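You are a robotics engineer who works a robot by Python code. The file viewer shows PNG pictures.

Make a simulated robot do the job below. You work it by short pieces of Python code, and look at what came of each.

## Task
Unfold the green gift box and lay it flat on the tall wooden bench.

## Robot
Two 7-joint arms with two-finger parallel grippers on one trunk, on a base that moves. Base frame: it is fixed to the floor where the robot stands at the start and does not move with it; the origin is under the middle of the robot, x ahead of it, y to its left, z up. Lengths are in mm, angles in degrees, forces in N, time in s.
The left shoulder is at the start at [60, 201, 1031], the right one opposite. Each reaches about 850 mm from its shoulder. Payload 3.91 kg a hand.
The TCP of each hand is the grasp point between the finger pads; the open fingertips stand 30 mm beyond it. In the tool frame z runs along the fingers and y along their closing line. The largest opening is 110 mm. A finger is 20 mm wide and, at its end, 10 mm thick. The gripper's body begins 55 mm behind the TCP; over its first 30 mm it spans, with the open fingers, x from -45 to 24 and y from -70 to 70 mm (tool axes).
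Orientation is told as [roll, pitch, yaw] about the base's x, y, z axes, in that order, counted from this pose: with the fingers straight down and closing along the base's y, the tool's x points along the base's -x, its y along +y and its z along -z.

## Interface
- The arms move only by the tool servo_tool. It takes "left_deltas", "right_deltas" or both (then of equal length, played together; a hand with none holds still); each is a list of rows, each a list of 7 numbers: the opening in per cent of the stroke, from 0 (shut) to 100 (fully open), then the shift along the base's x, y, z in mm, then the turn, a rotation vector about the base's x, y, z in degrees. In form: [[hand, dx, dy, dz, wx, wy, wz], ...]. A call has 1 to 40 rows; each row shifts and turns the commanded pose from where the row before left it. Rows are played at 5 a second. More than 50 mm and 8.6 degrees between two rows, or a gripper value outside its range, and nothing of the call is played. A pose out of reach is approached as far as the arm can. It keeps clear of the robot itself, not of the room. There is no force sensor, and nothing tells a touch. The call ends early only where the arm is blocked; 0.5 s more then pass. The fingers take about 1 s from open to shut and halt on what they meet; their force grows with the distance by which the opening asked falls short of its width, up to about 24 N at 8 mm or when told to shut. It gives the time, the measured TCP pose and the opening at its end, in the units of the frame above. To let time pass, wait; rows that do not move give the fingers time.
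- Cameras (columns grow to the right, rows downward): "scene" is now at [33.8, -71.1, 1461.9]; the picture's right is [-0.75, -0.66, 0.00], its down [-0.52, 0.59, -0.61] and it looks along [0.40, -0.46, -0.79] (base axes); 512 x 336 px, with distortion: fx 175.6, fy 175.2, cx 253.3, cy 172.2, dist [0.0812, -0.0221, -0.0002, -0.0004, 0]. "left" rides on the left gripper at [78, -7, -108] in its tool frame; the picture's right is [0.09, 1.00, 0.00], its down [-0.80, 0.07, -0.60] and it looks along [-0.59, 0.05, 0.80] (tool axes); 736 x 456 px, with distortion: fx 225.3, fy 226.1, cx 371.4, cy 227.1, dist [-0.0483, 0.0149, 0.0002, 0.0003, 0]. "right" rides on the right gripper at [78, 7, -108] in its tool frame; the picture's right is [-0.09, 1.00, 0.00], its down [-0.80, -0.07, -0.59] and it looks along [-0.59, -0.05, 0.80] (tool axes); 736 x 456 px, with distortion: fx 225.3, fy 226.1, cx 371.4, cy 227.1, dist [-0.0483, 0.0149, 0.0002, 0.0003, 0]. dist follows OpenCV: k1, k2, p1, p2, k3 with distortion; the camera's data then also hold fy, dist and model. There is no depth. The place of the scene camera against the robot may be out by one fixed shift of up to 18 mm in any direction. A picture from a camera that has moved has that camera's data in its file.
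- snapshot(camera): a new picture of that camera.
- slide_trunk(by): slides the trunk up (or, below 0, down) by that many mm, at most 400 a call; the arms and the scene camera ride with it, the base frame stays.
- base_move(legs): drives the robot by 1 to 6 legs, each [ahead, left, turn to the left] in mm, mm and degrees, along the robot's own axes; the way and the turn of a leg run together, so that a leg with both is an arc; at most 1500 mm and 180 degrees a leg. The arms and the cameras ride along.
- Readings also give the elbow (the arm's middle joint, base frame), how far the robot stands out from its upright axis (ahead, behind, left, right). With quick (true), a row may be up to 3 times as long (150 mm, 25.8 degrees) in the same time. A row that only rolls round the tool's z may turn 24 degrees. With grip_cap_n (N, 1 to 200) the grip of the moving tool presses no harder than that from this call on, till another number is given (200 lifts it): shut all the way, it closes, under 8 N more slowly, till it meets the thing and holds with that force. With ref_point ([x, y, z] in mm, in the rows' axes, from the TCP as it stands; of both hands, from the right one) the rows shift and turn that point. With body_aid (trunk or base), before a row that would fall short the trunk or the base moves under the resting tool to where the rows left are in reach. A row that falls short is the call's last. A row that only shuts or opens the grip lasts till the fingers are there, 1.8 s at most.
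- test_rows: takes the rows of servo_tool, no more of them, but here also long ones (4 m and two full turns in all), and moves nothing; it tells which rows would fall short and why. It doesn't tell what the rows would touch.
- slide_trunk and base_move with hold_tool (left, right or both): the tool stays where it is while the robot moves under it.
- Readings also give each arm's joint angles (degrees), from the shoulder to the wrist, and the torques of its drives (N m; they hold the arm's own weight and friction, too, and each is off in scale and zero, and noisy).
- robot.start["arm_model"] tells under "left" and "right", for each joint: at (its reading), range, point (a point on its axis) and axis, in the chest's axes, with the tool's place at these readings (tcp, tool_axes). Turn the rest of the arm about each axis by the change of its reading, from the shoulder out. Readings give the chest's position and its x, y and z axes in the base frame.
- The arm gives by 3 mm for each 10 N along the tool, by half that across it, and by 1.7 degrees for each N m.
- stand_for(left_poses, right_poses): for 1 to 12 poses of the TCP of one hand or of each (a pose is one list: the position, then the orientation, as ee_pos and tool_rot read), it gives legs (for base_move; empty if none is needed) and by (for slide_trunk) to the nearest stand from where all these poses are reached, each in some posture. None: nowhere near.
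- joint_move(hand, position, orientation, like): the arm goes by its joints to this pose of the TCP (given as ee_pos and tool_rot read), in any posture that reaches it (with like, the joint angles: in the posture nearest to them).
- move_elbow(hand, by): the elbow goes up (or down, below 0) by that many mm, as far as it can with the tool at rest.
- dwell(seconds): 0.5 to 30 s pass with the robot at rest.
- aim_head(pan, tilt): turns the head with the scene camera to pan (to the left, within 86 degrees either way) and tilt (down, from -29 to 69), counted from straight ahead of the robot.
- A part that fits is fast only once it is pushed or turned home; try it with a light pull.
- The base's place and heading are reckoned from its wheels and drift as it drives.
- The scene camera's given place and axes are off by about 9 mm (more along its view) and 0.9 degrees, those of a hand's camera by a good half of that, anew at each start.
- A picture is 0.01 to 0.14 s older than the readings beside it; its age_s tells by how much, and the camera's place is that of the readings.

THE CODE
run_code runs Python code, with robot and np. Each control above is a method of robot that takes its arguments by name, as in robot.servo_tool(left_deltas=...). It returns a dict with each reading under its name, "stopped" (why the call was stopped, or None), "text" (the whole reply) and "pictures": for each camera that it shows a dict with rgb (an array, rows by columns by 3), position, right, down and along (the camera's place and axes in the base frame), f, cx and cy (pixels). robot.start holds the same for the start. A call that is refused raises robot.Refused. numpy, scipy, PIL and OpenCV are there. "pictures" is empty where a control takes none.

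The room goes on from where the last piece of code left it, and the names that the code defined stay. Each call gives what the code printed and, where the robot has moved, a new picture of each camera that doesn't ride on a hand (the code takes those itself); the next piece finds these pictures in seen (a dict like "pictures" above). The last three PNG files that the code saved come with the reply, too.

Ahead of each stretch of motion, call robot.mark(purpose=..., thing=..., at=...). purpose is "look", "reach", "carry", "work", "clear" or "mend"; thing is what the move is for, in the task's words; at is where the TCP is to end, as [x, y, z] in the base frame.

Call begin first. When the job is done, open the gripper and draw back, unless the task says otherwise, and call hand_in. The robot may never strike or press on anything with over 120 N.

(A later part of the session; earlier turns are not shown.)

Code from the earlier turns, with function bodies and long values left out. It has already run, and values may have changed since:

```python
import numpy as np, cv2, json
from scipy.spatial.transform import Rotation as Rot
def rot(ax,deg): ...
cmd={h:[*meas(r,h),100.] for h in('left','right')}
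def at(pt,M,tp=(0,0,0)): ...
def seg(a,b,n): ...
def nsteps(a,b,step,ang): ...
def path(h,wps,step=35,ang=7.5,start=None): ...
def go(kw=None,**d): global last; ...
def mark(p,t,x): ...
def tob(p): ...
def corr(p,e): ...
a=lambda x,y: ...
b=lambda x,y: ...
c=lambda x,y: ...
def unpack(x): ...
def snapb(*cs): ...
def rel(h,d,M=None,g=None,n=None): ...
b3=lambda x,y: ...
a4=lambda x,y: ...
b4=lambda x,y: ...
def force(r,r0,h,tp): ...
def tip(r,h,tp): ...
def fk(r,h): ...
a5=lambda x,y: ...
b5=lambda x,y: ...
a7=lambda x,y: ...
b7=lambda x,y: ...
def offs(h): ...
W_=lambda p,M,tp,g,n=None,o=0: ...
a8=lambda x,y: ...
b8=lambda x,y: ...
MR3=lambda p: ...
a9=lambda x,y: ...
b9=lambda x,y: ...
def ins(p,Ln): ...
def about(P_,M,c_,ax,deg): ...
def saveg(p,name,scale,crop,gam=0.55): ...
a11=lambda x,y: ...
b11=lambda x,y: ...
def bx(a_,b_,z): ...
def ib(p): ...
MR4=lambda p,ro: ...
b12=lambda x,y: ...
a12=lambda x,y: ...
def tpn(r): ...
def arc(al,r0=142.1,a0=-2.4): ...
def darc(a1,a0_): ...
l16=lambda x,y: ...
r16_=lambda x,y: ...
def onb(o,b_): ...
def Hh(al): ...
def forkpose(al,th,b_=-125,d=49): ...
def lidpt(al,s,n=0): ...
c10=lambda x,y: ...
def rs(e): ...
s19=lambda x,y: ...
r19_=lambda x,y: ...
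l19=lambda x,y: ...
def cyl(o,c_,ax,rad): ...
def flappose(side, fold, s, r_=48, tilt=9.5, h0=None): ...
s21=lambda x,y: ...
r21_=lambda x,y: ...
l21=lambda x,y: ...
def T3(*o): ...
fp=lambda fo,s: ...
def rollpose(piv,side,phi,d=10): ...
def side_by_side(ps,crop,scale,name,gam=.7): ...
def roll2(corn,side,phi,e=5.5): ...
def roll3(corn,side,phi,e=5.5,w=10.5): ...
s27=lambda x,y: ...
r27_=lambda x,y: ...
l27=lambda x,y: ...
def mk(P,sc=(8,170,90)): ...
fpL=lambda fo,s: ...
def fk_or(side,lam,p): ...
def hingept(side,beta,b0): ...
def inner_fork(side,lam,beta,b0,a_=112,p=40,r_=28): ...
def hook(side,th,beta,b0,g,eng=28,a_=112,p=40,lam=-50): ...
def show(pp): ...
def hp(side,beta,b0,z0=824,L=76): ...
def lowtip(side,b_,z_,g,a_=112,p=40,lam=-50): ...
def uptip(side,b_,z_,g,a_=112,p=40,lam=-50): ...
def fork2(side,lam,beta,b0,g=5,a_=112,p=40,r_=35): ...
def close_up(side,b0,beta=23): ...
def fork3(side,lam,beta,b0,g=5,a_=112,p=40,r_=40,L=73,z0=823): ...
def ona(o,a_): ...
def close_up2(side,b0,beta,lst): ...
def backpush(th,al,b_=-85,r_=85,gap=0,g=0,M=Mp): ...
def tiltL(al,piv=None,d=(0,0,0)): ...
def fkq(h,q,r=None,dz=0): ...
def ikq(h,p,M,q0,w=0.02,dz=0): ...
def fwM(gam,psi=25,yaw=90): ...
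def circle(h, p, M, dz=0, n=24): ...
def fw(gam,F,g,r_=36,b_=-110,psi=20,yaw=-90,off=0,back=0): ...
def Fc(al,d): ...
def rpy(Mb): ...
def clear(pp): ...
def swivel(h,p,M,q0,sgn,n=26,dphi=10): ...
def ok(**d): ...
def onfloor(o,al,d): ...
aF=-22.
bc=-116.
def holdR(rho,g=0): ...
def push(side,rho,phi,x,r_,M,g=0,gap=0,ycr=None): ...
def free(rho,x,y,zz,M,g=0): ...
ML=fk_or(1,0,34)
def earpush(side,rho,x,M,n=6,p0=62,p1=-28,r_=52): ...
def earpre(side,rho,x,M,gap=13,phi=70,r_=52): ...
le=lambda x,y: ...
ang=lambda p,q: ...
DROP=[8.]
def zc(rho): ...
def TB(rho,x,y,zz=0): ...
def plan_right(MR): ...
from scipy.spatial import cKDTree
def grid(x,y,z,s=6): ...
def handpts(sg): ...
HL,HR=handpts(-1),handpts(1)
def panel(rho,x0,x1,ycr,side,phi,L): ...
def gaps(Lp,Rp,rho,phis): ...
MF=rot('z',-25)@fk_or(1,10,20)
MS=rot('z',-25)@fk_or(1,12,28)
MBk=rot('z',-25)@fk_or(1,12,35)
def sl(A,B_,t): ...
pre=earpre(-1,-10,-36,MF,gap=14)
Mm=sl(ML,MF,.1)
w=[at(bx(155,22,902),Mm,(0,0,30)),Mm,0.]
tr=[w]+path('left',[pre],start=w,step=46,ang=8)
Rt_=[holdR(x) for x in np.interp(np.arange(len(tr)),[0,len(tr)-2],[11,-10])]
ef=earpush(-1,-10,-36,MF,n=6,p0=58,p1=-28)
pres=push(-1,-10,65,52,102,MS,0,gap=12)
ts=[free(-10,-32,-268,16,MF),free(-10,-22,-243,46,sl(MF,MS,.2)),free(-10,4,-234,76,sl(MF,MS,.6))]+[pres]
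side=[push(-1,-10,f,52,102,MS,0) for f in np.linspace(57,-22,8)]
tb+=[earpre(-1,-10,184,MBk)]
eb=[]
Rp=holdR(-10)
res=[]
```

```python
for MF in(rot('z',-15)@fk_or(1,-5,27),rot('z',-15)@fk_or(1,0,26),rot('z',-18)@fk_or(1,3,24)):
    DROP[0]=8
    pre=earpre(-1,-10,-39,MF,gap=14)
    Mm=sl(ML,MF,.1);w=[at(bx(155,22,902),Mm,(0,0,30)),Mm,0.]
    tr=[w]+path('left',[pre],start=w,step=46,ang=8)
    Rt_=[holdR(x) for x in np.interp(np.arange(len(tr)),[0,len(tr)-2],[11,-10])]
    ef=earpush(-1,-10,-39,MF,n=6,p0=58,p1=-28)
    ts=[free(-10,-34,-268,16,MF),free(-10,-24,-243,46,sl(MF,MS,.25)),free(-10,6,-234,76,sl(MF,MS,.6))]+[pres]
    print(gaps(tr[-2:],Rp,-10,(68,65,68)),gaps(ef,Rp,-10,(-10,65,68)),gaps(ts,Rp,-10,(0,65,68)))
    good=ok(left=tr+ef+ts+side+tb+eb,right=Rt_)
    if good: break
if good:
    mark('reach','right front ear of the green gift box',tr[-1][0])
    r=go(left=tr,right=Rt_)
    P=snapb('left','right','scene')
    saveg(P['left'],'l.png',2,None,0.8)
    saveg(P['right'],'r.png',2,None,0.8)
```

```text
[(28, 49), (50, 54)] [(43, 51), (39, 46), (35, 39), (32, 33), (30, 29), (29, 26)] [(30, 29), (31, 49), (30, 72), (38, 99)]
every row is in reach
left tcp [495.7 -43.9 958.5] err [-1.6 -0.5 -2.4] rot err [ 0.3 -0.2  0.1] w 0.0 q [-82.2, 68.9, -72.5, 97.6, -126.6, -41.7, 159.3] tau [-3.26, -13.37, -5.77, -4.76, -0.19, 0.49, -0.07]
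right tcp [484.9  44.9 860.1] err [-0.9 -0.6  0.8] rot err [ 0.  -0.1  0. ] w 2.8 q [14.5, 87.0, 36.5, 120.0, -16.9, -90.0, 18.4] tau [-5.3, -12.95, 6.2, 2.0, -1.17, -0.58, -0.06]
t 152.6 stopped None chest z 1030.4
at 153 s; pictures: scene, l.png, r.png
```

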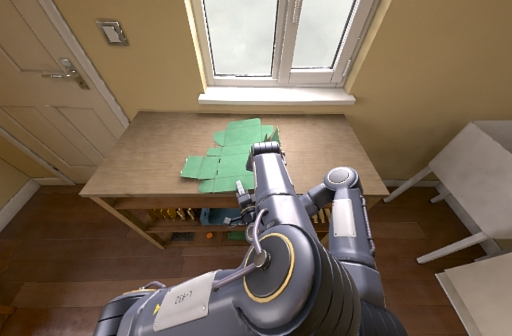

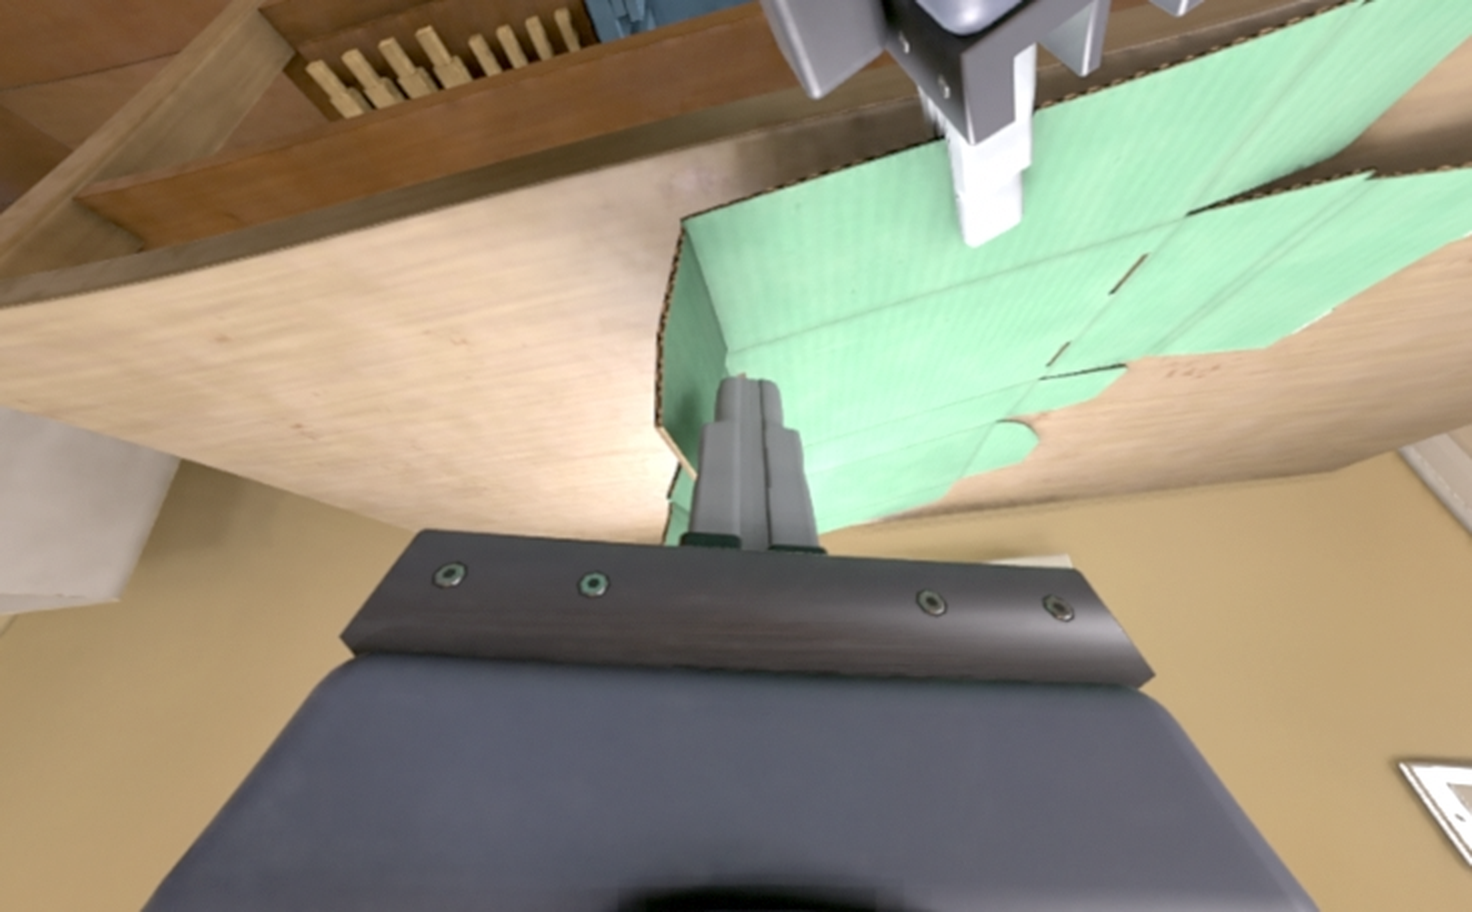

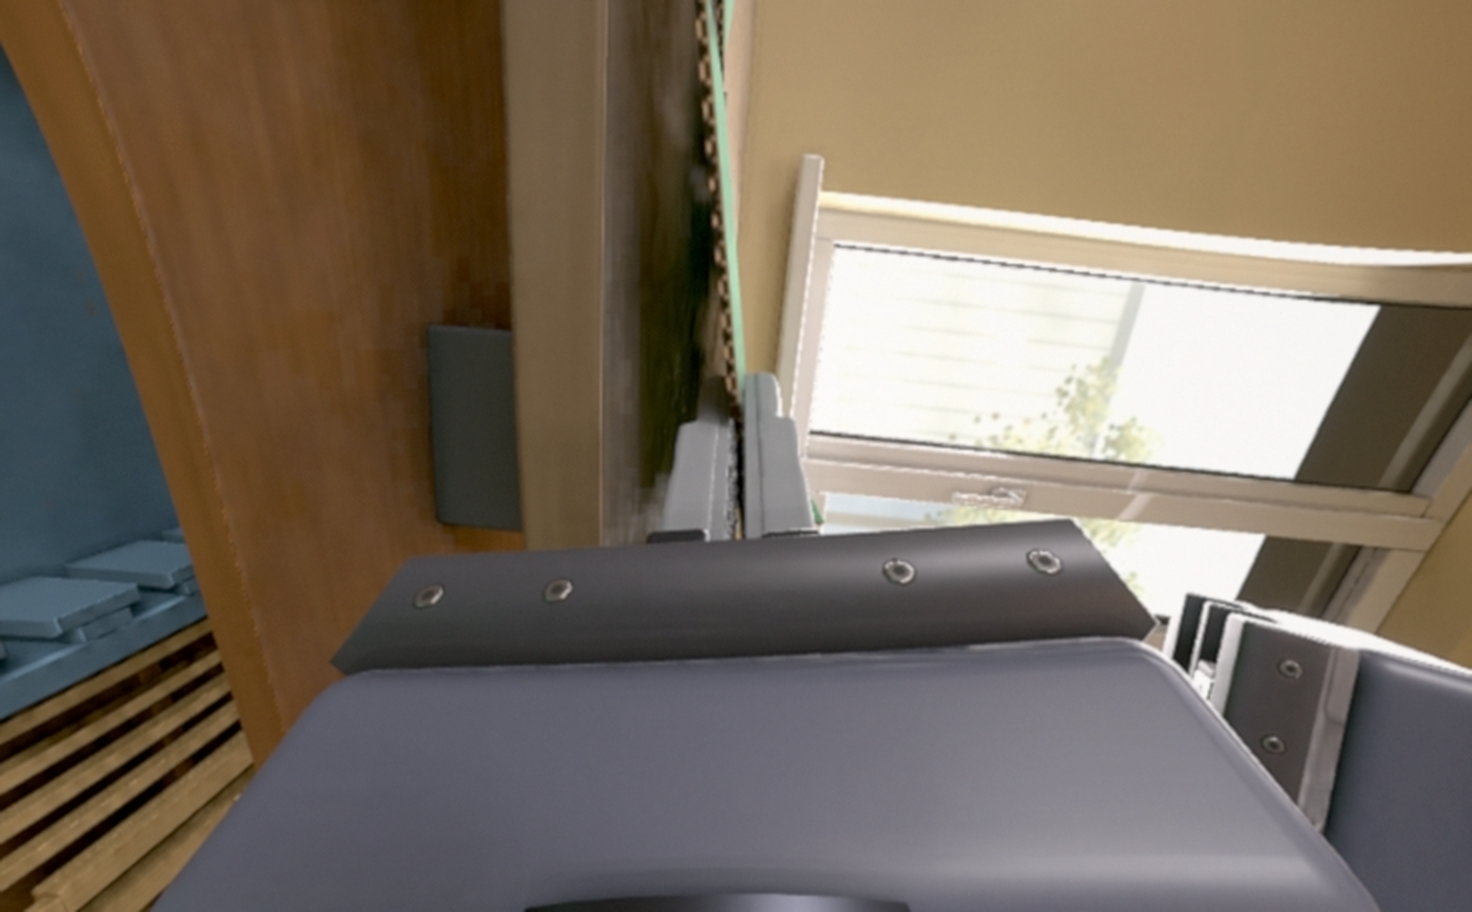

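```python
s_,l_,r_=mk(P,(6,150,90))
print(ona(l_(683,220),-93),ona(l_(1300,22),-93),'model',ib(TB(-10,-71,-226)))
if ok(left=ef+ts+side):
    mark('work','right front ear of the green gift box',ef[-1][0])
    r=go(left=ef)
    Pe=snapb('left');saveg(Pe['left'],'r.png',2,None,0.8)
    if r['stopped'] is None and ok(left=ts+side):
        mark('work','right side wall of the green gift box',side[-1][0])
        r=go(left=ts+side)
P=snapb('left','right','scene')
saveg(P['left'],'l.png',2,None,0.8)
```

```text
[ -93.  -225.7  874.5] [-93.  -18.3 838.3] model [ -93.  -224.3  879.1]
every row is in reach
left tcp [ 497.1 -109.2  896.6] err [-0.2 -0.6  0.5] rot err [ 0.5 -0.3  0.2] w 0.0 q [-82.4, 81.4, -69.2, 90.4, -119.2, -41.3, 165.6] tau [-3.15, -15.14, -6.09, -3.99, -0.1, 0.54, -0.01]
right tcp [484.9  44.9 859.9] err [-0.9 -0.7  0.6] rot err [ 0.1 -0.2  0.2] w 2.8 q [14.5, 86.9, 36.6, 120.0, -16.9, -90.0, 18.5] tau [-4.99, -13.82, 6.28, 2.15, -1.38, -0.43, -0.07]
t 154.3 stopped None chest z 1029.4
every row is in reach
Traceback (most recent call last):
  File "code119", line 9, in <module>
    r=go(left=ts+side)
  File "code11", line 38, in go
    r=robot.servo_tool(**rw,**(kw or {}));last=r
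Refused: row 4 steps farther than a row can; nothing moved
at 154 s; pictures: scene, r.png
```

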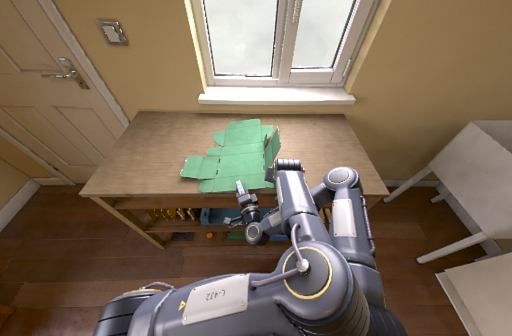

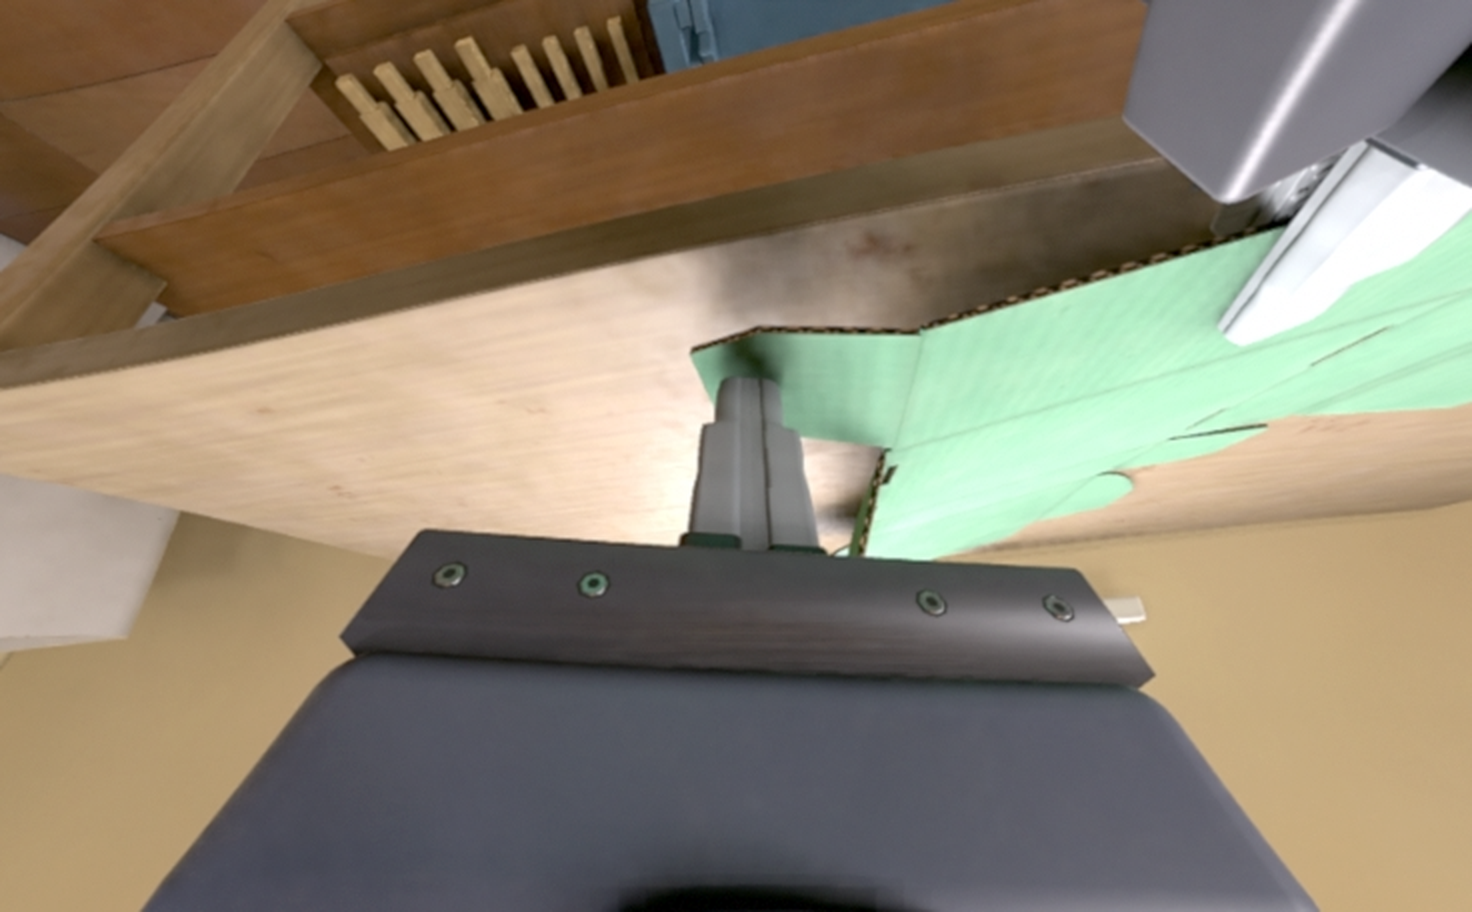

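```python
A=[ona(le(*q),-93) for q in((1285,226),(922,330),(757,329))];print(A,ang(A[0],A[1]),ang(A[1],A[2]))
def fix(h,pp):
    o=[];a=cmd[h]
    for b in pp:
        o+=seg(a,[np.array(b[0]),b[1],float(b[2])],nsteps(a,b,49.5,8.5));a=b
    return o
pl=fix('left',ts+side);print(len(pl))
```

```text
[array([ -93. , -131.6,  861.6]), array([ -93. , -225.1,  876.9]), array([ -93. , -268.2,  867.7])] 9.3 -12.0
13
at 154 s; pictures: none, as the robot has not moved
```

```python
DROP[0]=8;side=[push(-1,-10,f,52,102,MS,0) for f in np.linspace(57,-23,8)]
pl=fix('left',ts+side)
if ok(left=pl):
    mark('work','right side wall of the green gift box',side[-1][0])
    r=go(left=pl)
P=snapb('left','right','scene')
saveg(P['left'],'l.png',2,None,0.8)
saveg(P['scene'],'s.png',6,(150,90,350,230),0.8)
```

```text
every row is in reach
left tcp [ 590.5 -151.6  887.7] err [-1.1 -0.   0. ] rot err [ 0.3 -0.1 -0.1] w 0.0 q [-59.6, 79.1, -58.6, 68.6, -109.4, -45.7, 150.7] tau [-5.52, -18.28, -4.57, -4.61, 0.12, 0.26, -0.06]
right tcp [484.9  45.3 860.3] err [-0.9 -0.3  1. ] rot err [0.1 0.2 0.2] w 2.8 q [14.4, 86.9, 36.7, 120.1, -16.7, -90.0, 18.3] tau [-5.25, -13.59, 5.97, 2.48, -1.14, -0.6, -0.14]
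t 157.3 stopped None chest z 1029.4
at 157 s; pictures: scene, l.png, s.png
```

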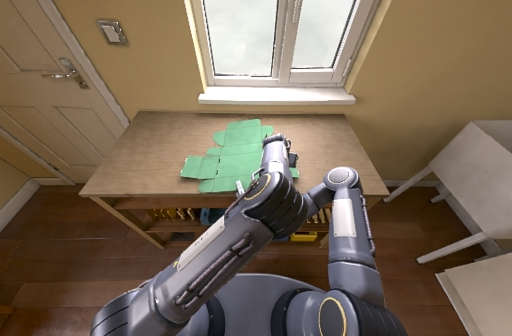

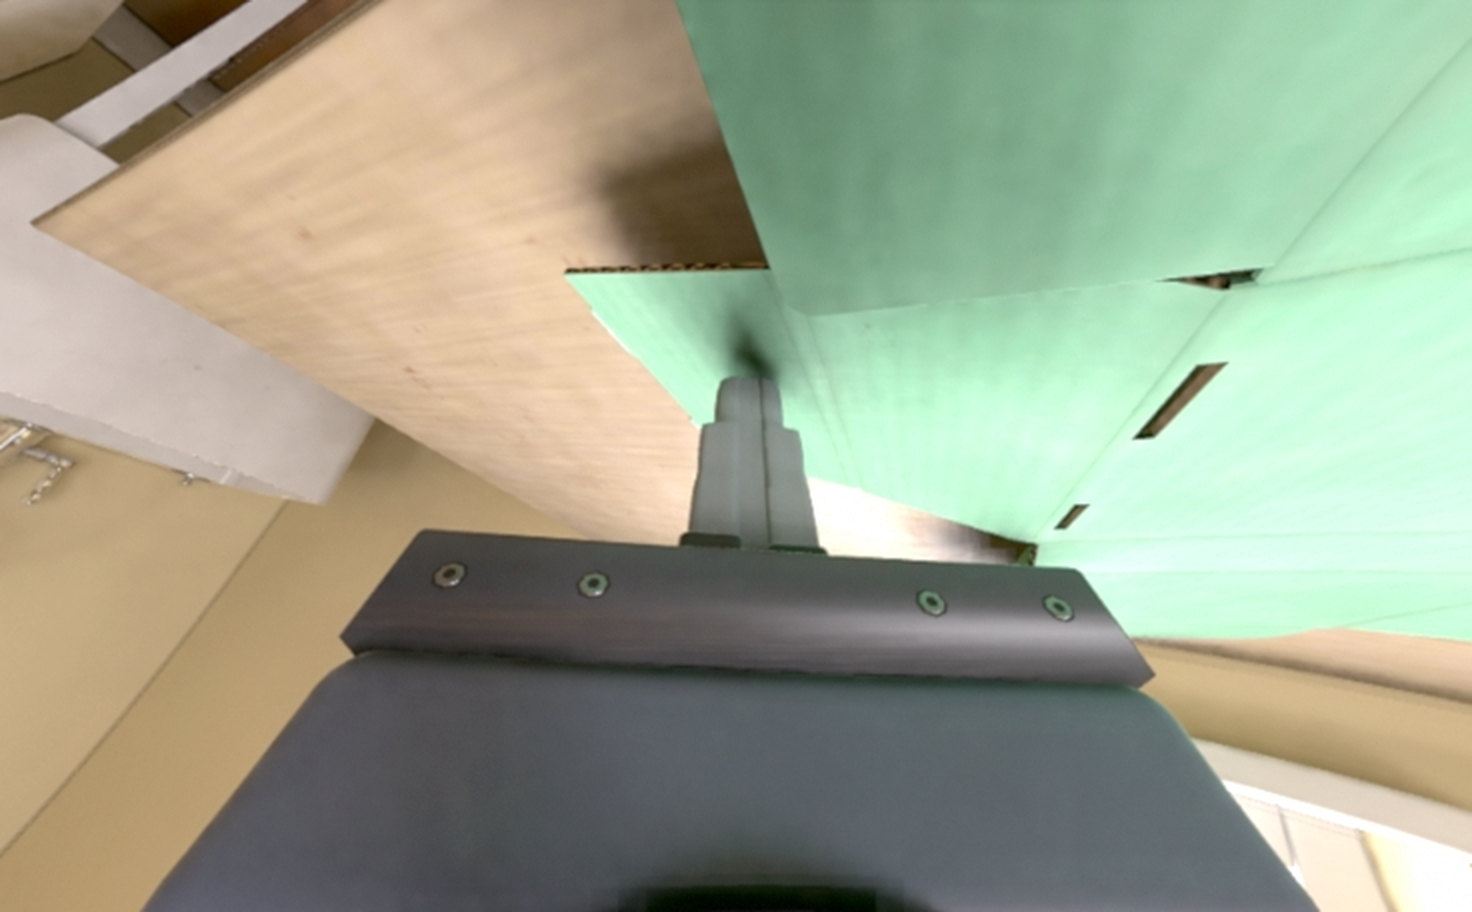

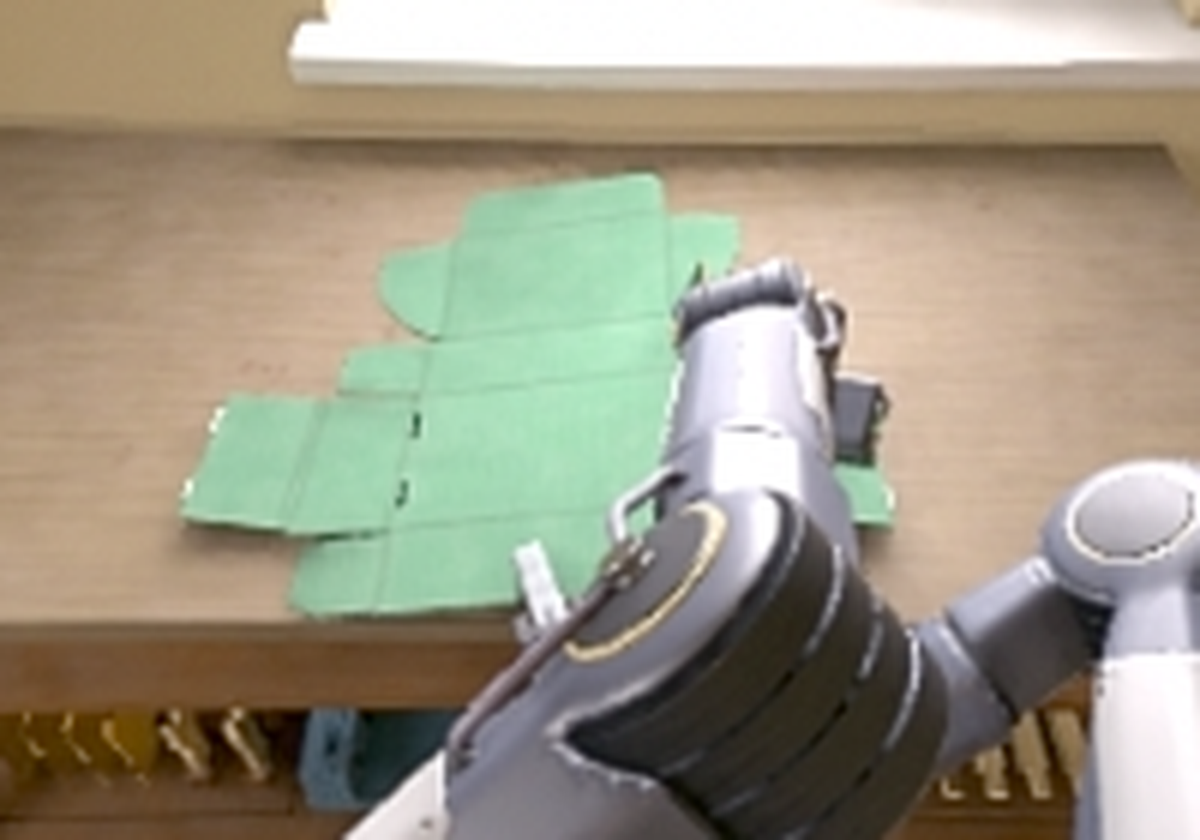

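```python
s_,l_,r_=mk(P,(6,150,90))
A=[ona(l_(1035,543),125.5),ona(l_(858,490),125)];print(A,ang(*A))
A=[ona(l_(770,270),-17),ona(l_(567,273),-17)];print(A,ang(*A))
A=[ona(l_(1472,250),-22),ona(l_(1250,284),-22)];print(A,ang(*A))
print('front ear edge',ona(l_(1262,268),-23),ona(l_(808,316),-34))
print(ib(P['left']['position']))
```

```text
[array([ 125.5, -227.1,  866.2]), array([ 125. , -304.3,  848.1])] -13.2
[array([ -17. , -306.2,  856.2]), array([ -17. , -380.8,  843.9])] -9.4
[array([ -22. , -204.7,  876.1]), array([ -22. , -224.2,  878.4])] 6.7
front ear edge [ -23.  -223.   876.4] [ -34.  -286.2  891.2]
[ -85.4 -264.4  945.5]
at 157 s; pictures: none, as the robot has not moved
```

```python
pl=fix('left',tb+eb)
if ok(left=pl):
    mark('work','right back ear of the green gift box',eb[-1][0])
    r=go(left=pl)
P=snapb('left','right','scene')
saveg(P['left'],'l.png',2,None,0.8)
saveg(P['scene'],'s.png',6,(150,90,350,230),0.8)
```

```text
every row is in reach
left tcp [720.9 -97.  883.9] err [0.4 1.8 2.7] rot err [ 0.4 -0.1 -0.2] w 0.0 q [-38.8, 85.7, -60.8, 41.9, -108.6, -47.7, 151.3] tau [-7.16, -20.31, -3.29, -4.99, 0.18, 0.42, -0.09]
right tcp [484.7  45.  859.8] err [-1.1 -0.6  0.5] rot err [0.2 0.1 0. ] w 2.8 q [14.5, 87.0, 36.7, 120.2, -16.8, -90.2, 18.4] tau [-5.16, -13.32, 5.98, 2.58, -1.18, -0.48, -0.15]
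t 159.9 stopped None chest z 1029.4
at 160 s; pictures: scene, l.png, s.png
```

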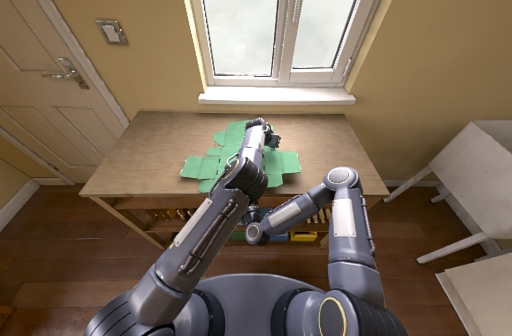

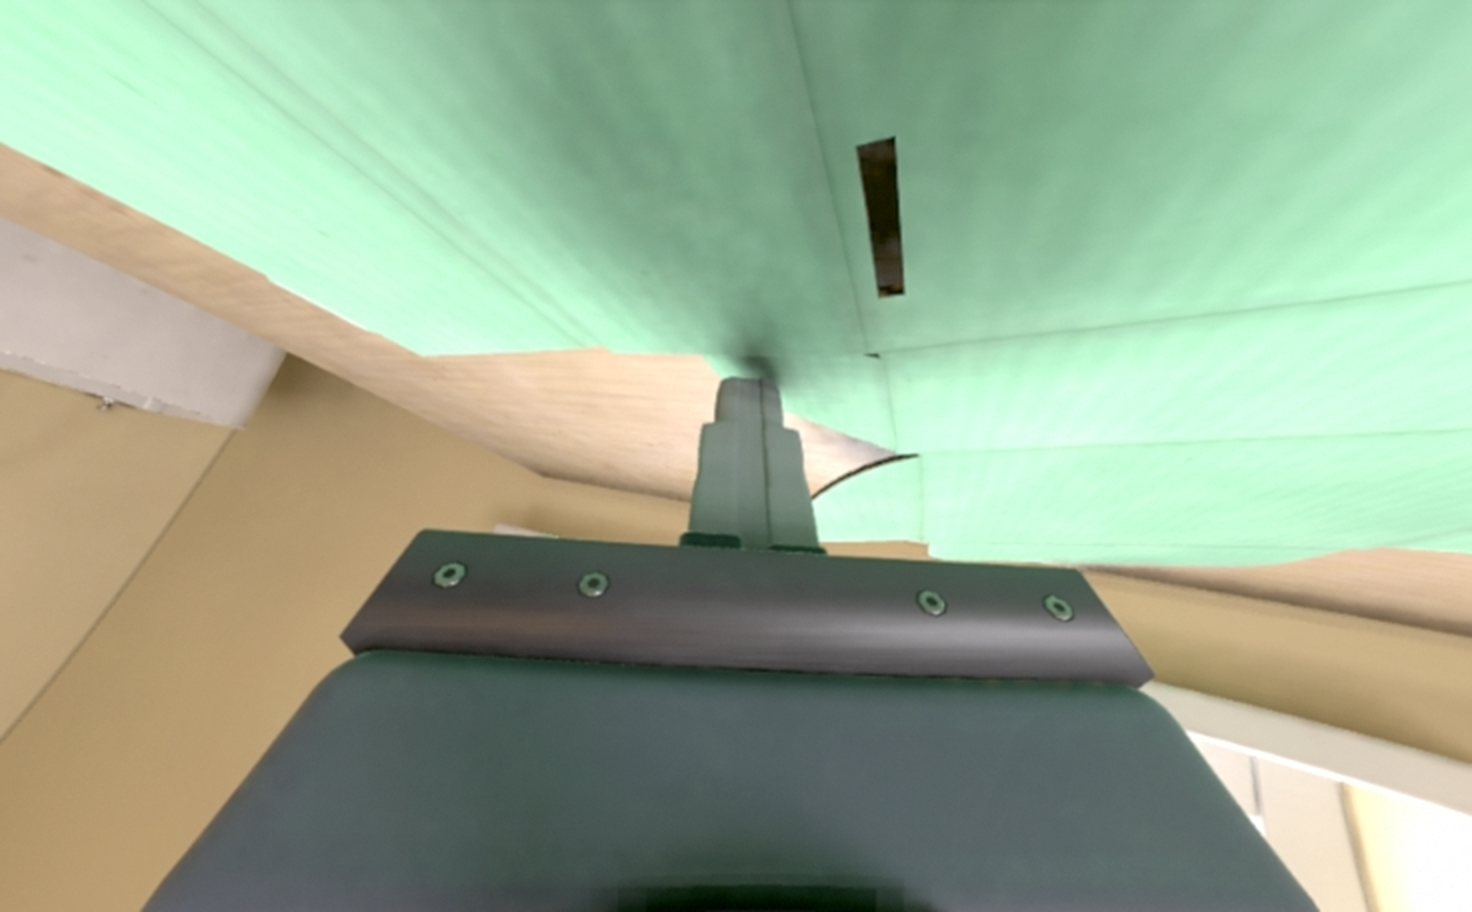

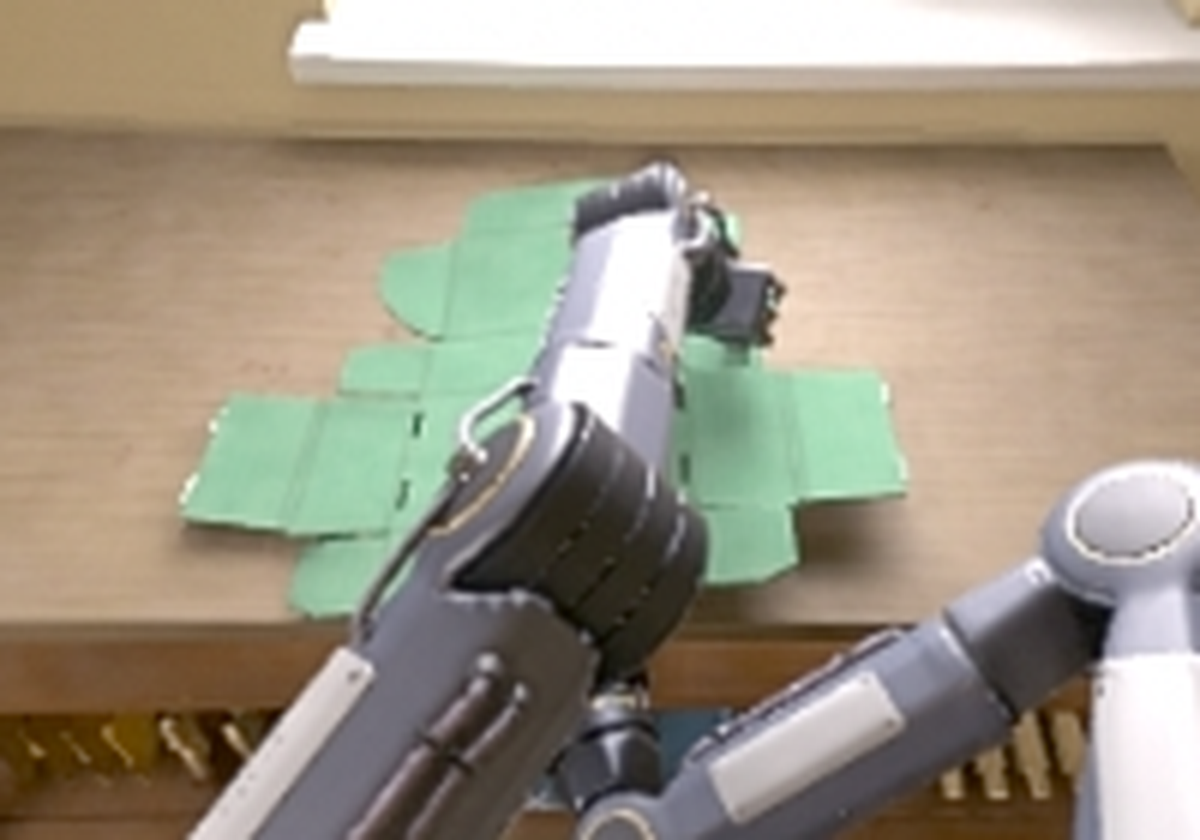

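```python
s_,l_,r_=mk(P,(6,150,90))
A=[ona(l_(1472,430),196),ona(l_(897,453),196),ona(l_(790,415),196)];print(A,ang(A[0],A[1]),ang(A[1],A[2]))
A=[ona(l_(1472,282),125.5),ona(l_(866,354),125.5),ona(l_(608,349),125),ona(l_(606,346),121),ona(l_(424,356),121)];print(A,ang(A[0],A[1]),ang(A[1],A[2]),ang(A[3],A[4]))
print(T3(l_(424,356),s_(877,371)),ib(tip(r,'left',(10,-7,30))),ib(tip(r,'left',(10,7,30))))
```

```text
[array([196. , -88.8, 836.5]), array([ 196. , -227.3,  858.6]), array([ 196. , -271.4,  846.4])] 9.1 -15.5
[array([ 125.5, -138.5,  850.3]), array([ 125.5, -229.5,  865.1]), array([ 125. , -305.2,  864.6]), array([ 121. , -302. ,  866.4]), array([ 121. , -388. ,  870.4])] 9.2 -0.4 2.7
(array([ 114.6, -378.7,  871.7]), [2.6, 2.6]) [ 151.5 -278.6  855.6] [ 157.4 -266.2  852.8]
at 160 s; pictures: none, as the robot has not moved
```

```python
def holdR2(rho,a_F,zmid,g=0):
    M=rot('u',rho)@fwM(90,20,-90);return [at(bx(a_F,bc,zmid)+rot('u',rho)@[-36,-110-bc,0],M,(0,0,30)),M,g]
def corner(a_,b_,z_,M):
    m=min((M@[xx,yy,0])[2] for xx in(-10,10) for yy in(-7.5,7.5));return [at(bx(a_,b_,z_-m),M,(0,0,30)),M,0.]
MH=rot('z',-20)@fk_or(1,5,32)
pl=[corner(162,-262,882,MBk),corner(166,-225,886,sl(MBk,MH,.3)),corner(172,-182,872,sl(MBk,MH,.6)),corner(177,-142,855,sl(MBk,MH,.9)),corner(180,-118,838,MH),corner(180,-116,821.5,MH)]
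pr=[holdR2(-9,-22,857),holdR2(-5,-17,851),holdR2(-1.5,-9,845),holdR2(0,-4,841)]
pl=fix('left',pl);clear(pr);show(pl)
if ok(left=pl,right=pr):
    mark('carry','green gift box, flat onto the tall wooden bench',pr[-1][0])
    r=go(left=pl,right=pr)
P=snapb('left','right','scene')
saveg(P['left'],'l.png',2,None,0.8)
saveg(P['right'],'r.png',2,None,0.8)
saveg(P['scene'],'s.png',6,(150,90,350,230),0.8)
```

```text
30.5 [450. -26. 798.] finger low 842.3
25.5 [455. -21. 787.] finger low 836.5
17.5 [463. -17. 777.] finger low 830.9
12.5 [468. -15. 771.] finger low 827.0
0 g 0.0 tip+ [ 162.  -262.   889.2] tip- [ 162.  -262.   889.2] z [ 0.45 -0.4  -0.8 ] x [-0.79  0.24 -0.56]
1 g 0.0 tip+ [ 166.  -225.   892.8] tip- [ 166.  -225.   892.8] z [ 0.46 -0.35 -0.82] x [-0.8   0.24 -0.55]
2 g 0.0 tip+ [ 172.  -182.   878.4] tip- [ 172.  -182.   878.4] z [ 0.46 -0.31 -0.83] x [-0.8   0.24 -0.54]
3 g 0.0 tip+ [ 177.  -142.   861.1] tip- [ 177.  -142.   861.1] z [ 0.47 -0.27 -0.84] x [-0.81  0.25 -0.53]
4 g 0.0 tip+ [ 180.  -118.   843.9] tip- [ 180.  -118.   843.9] z [ 0.47 -0.25 -0.84] x [-0.81  0.25 -0.53]
5 g 0.0 tip+ [ 180.  -116.   827.4] tip- [ 180.  -116.   827.4] z [ 0.47 -0.25 -0.84] x [-0.81  0.25 -0.53]
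every row is in reach
left tcp [736.3  58.8 853.5] err [-1.5  1.2  0.7] rot err [ 0.4 -0.3 -0.2] w 0.0 q [-31.4, 81.3, -61.6, 52.8, -109.0, -45.4, 136.9] tau [-6.85, -17.28, -3.63, -4.3, -0.1, 0.01, 0.0]
right tcp [505.   46.1 841.3] err [1.2 0.4 0.3] rot err [-0.2 -0.1 -0. ] w 2.8 q [17.5, 91.3, 35.3, 114.1, -25.0, -86.9, 28.1] tau [-5.02, -13.06, 6.26, 2.4, -1.29, -0.74, 0.08]
t 161.6 stopped None chest z 1032.1
at 162 s; pictures: scene, l.png, r.png, s.png
```

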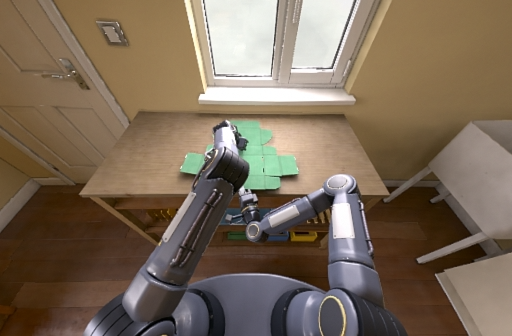

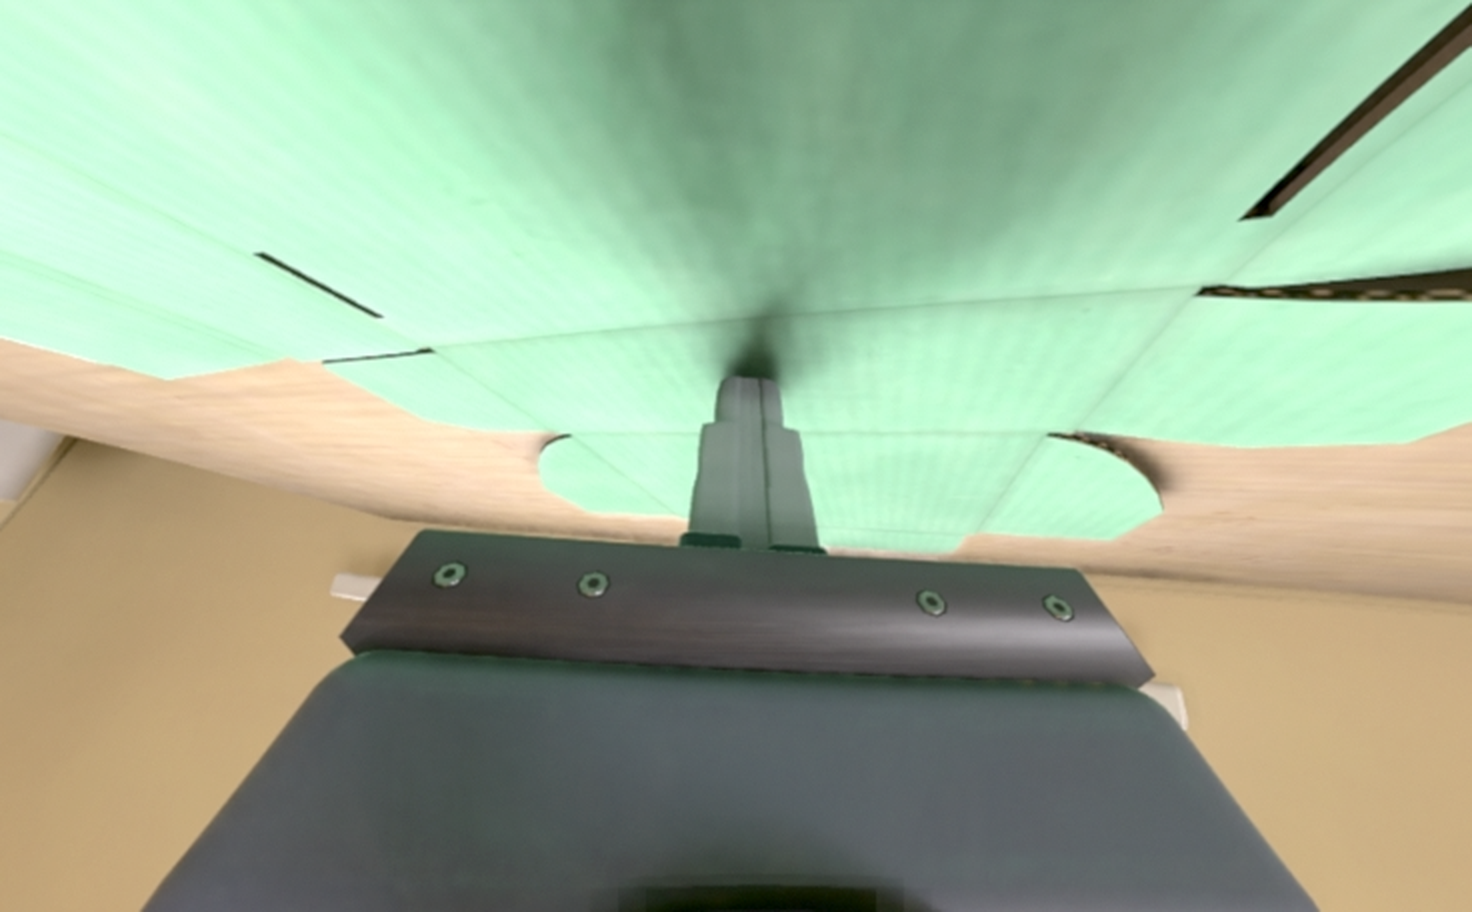

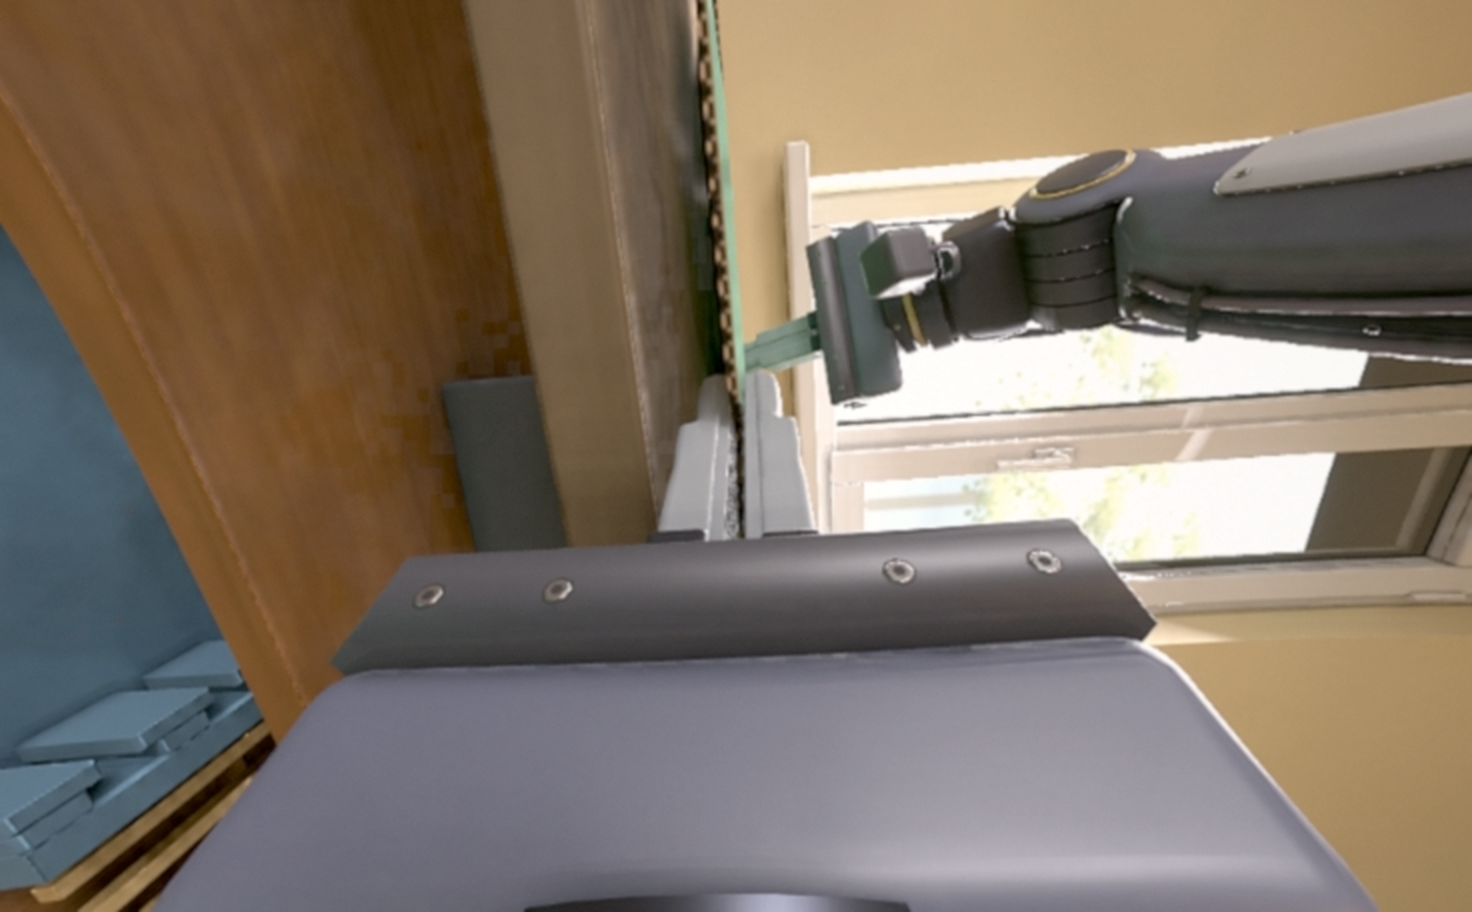

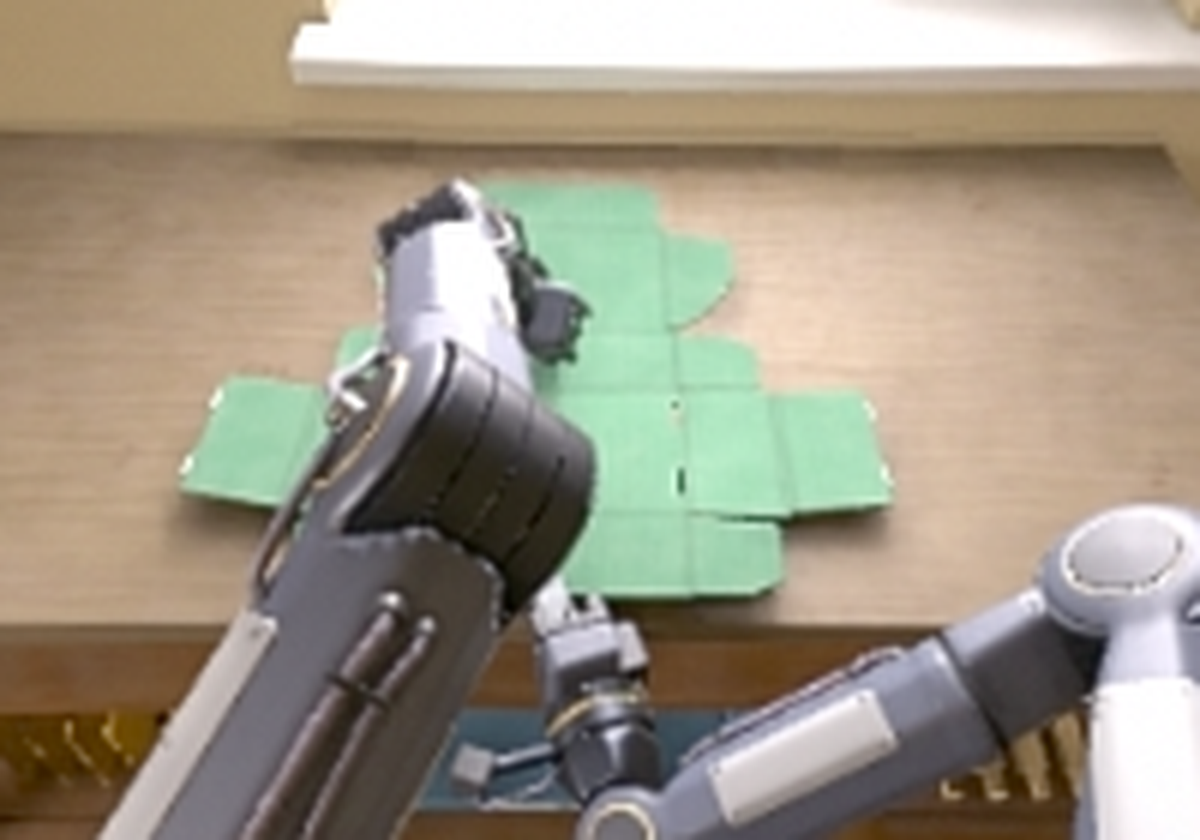

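```python
p0,M0=cmd['right'][0].copy(),cmd['right'][1].copy();zb=M0[:,2]
pr=[[p0+[0,0,2],M0,8.],[p0-zb*18+[0,0,2],M0,9.],[p0-zb*40+[0,0,0],M0,10.],[p0-zb*66+[0,0,2],M0,12.],[p0-zb*100+[0,-10,14],M0,45.]]
pr=fix('right',pr)
Mend=rot('z',-5)@fk_or(1,10,25)
pl=[rel('left',(-6,4,32),g=15,n=1)];pl=path('left',pl+[(at(bx(-70,235,1040),Mend,(0,0,30)),Mend,70.)],step=48)
if ok(right=pr):
    mark('clear','green gift box',pr[-1][0])
    r=go(right=pr)
    Pm=snapb('right');saveg(Pm['right'],'r.png',2,None,0.8)
    if r['stopped'] is None and ok(left=pl):
        mark('clear','green gift box',pl[-1][0])
        r=go(left=pl)
P=snapb('left','right','scene')
saveg(P['left'],'l.png',2,None,0.8)
saveg(P['right'],'r.png',2,None,0.8)
saveg(P['scene'],'s.png',8,(165,105,325,215),0.9)
```

```text
right hand would fall short: row 5 (row 5: the arm would meet the robot's body; short by 13.0 mm and 0.0 degrees; the last pose is in reach with the trunk moved by -50.0 mm; with body_aid the robot looks for a place from which the rows are in reach)
at 162 s; pictures: scene, l.png, r.png, s.png
```

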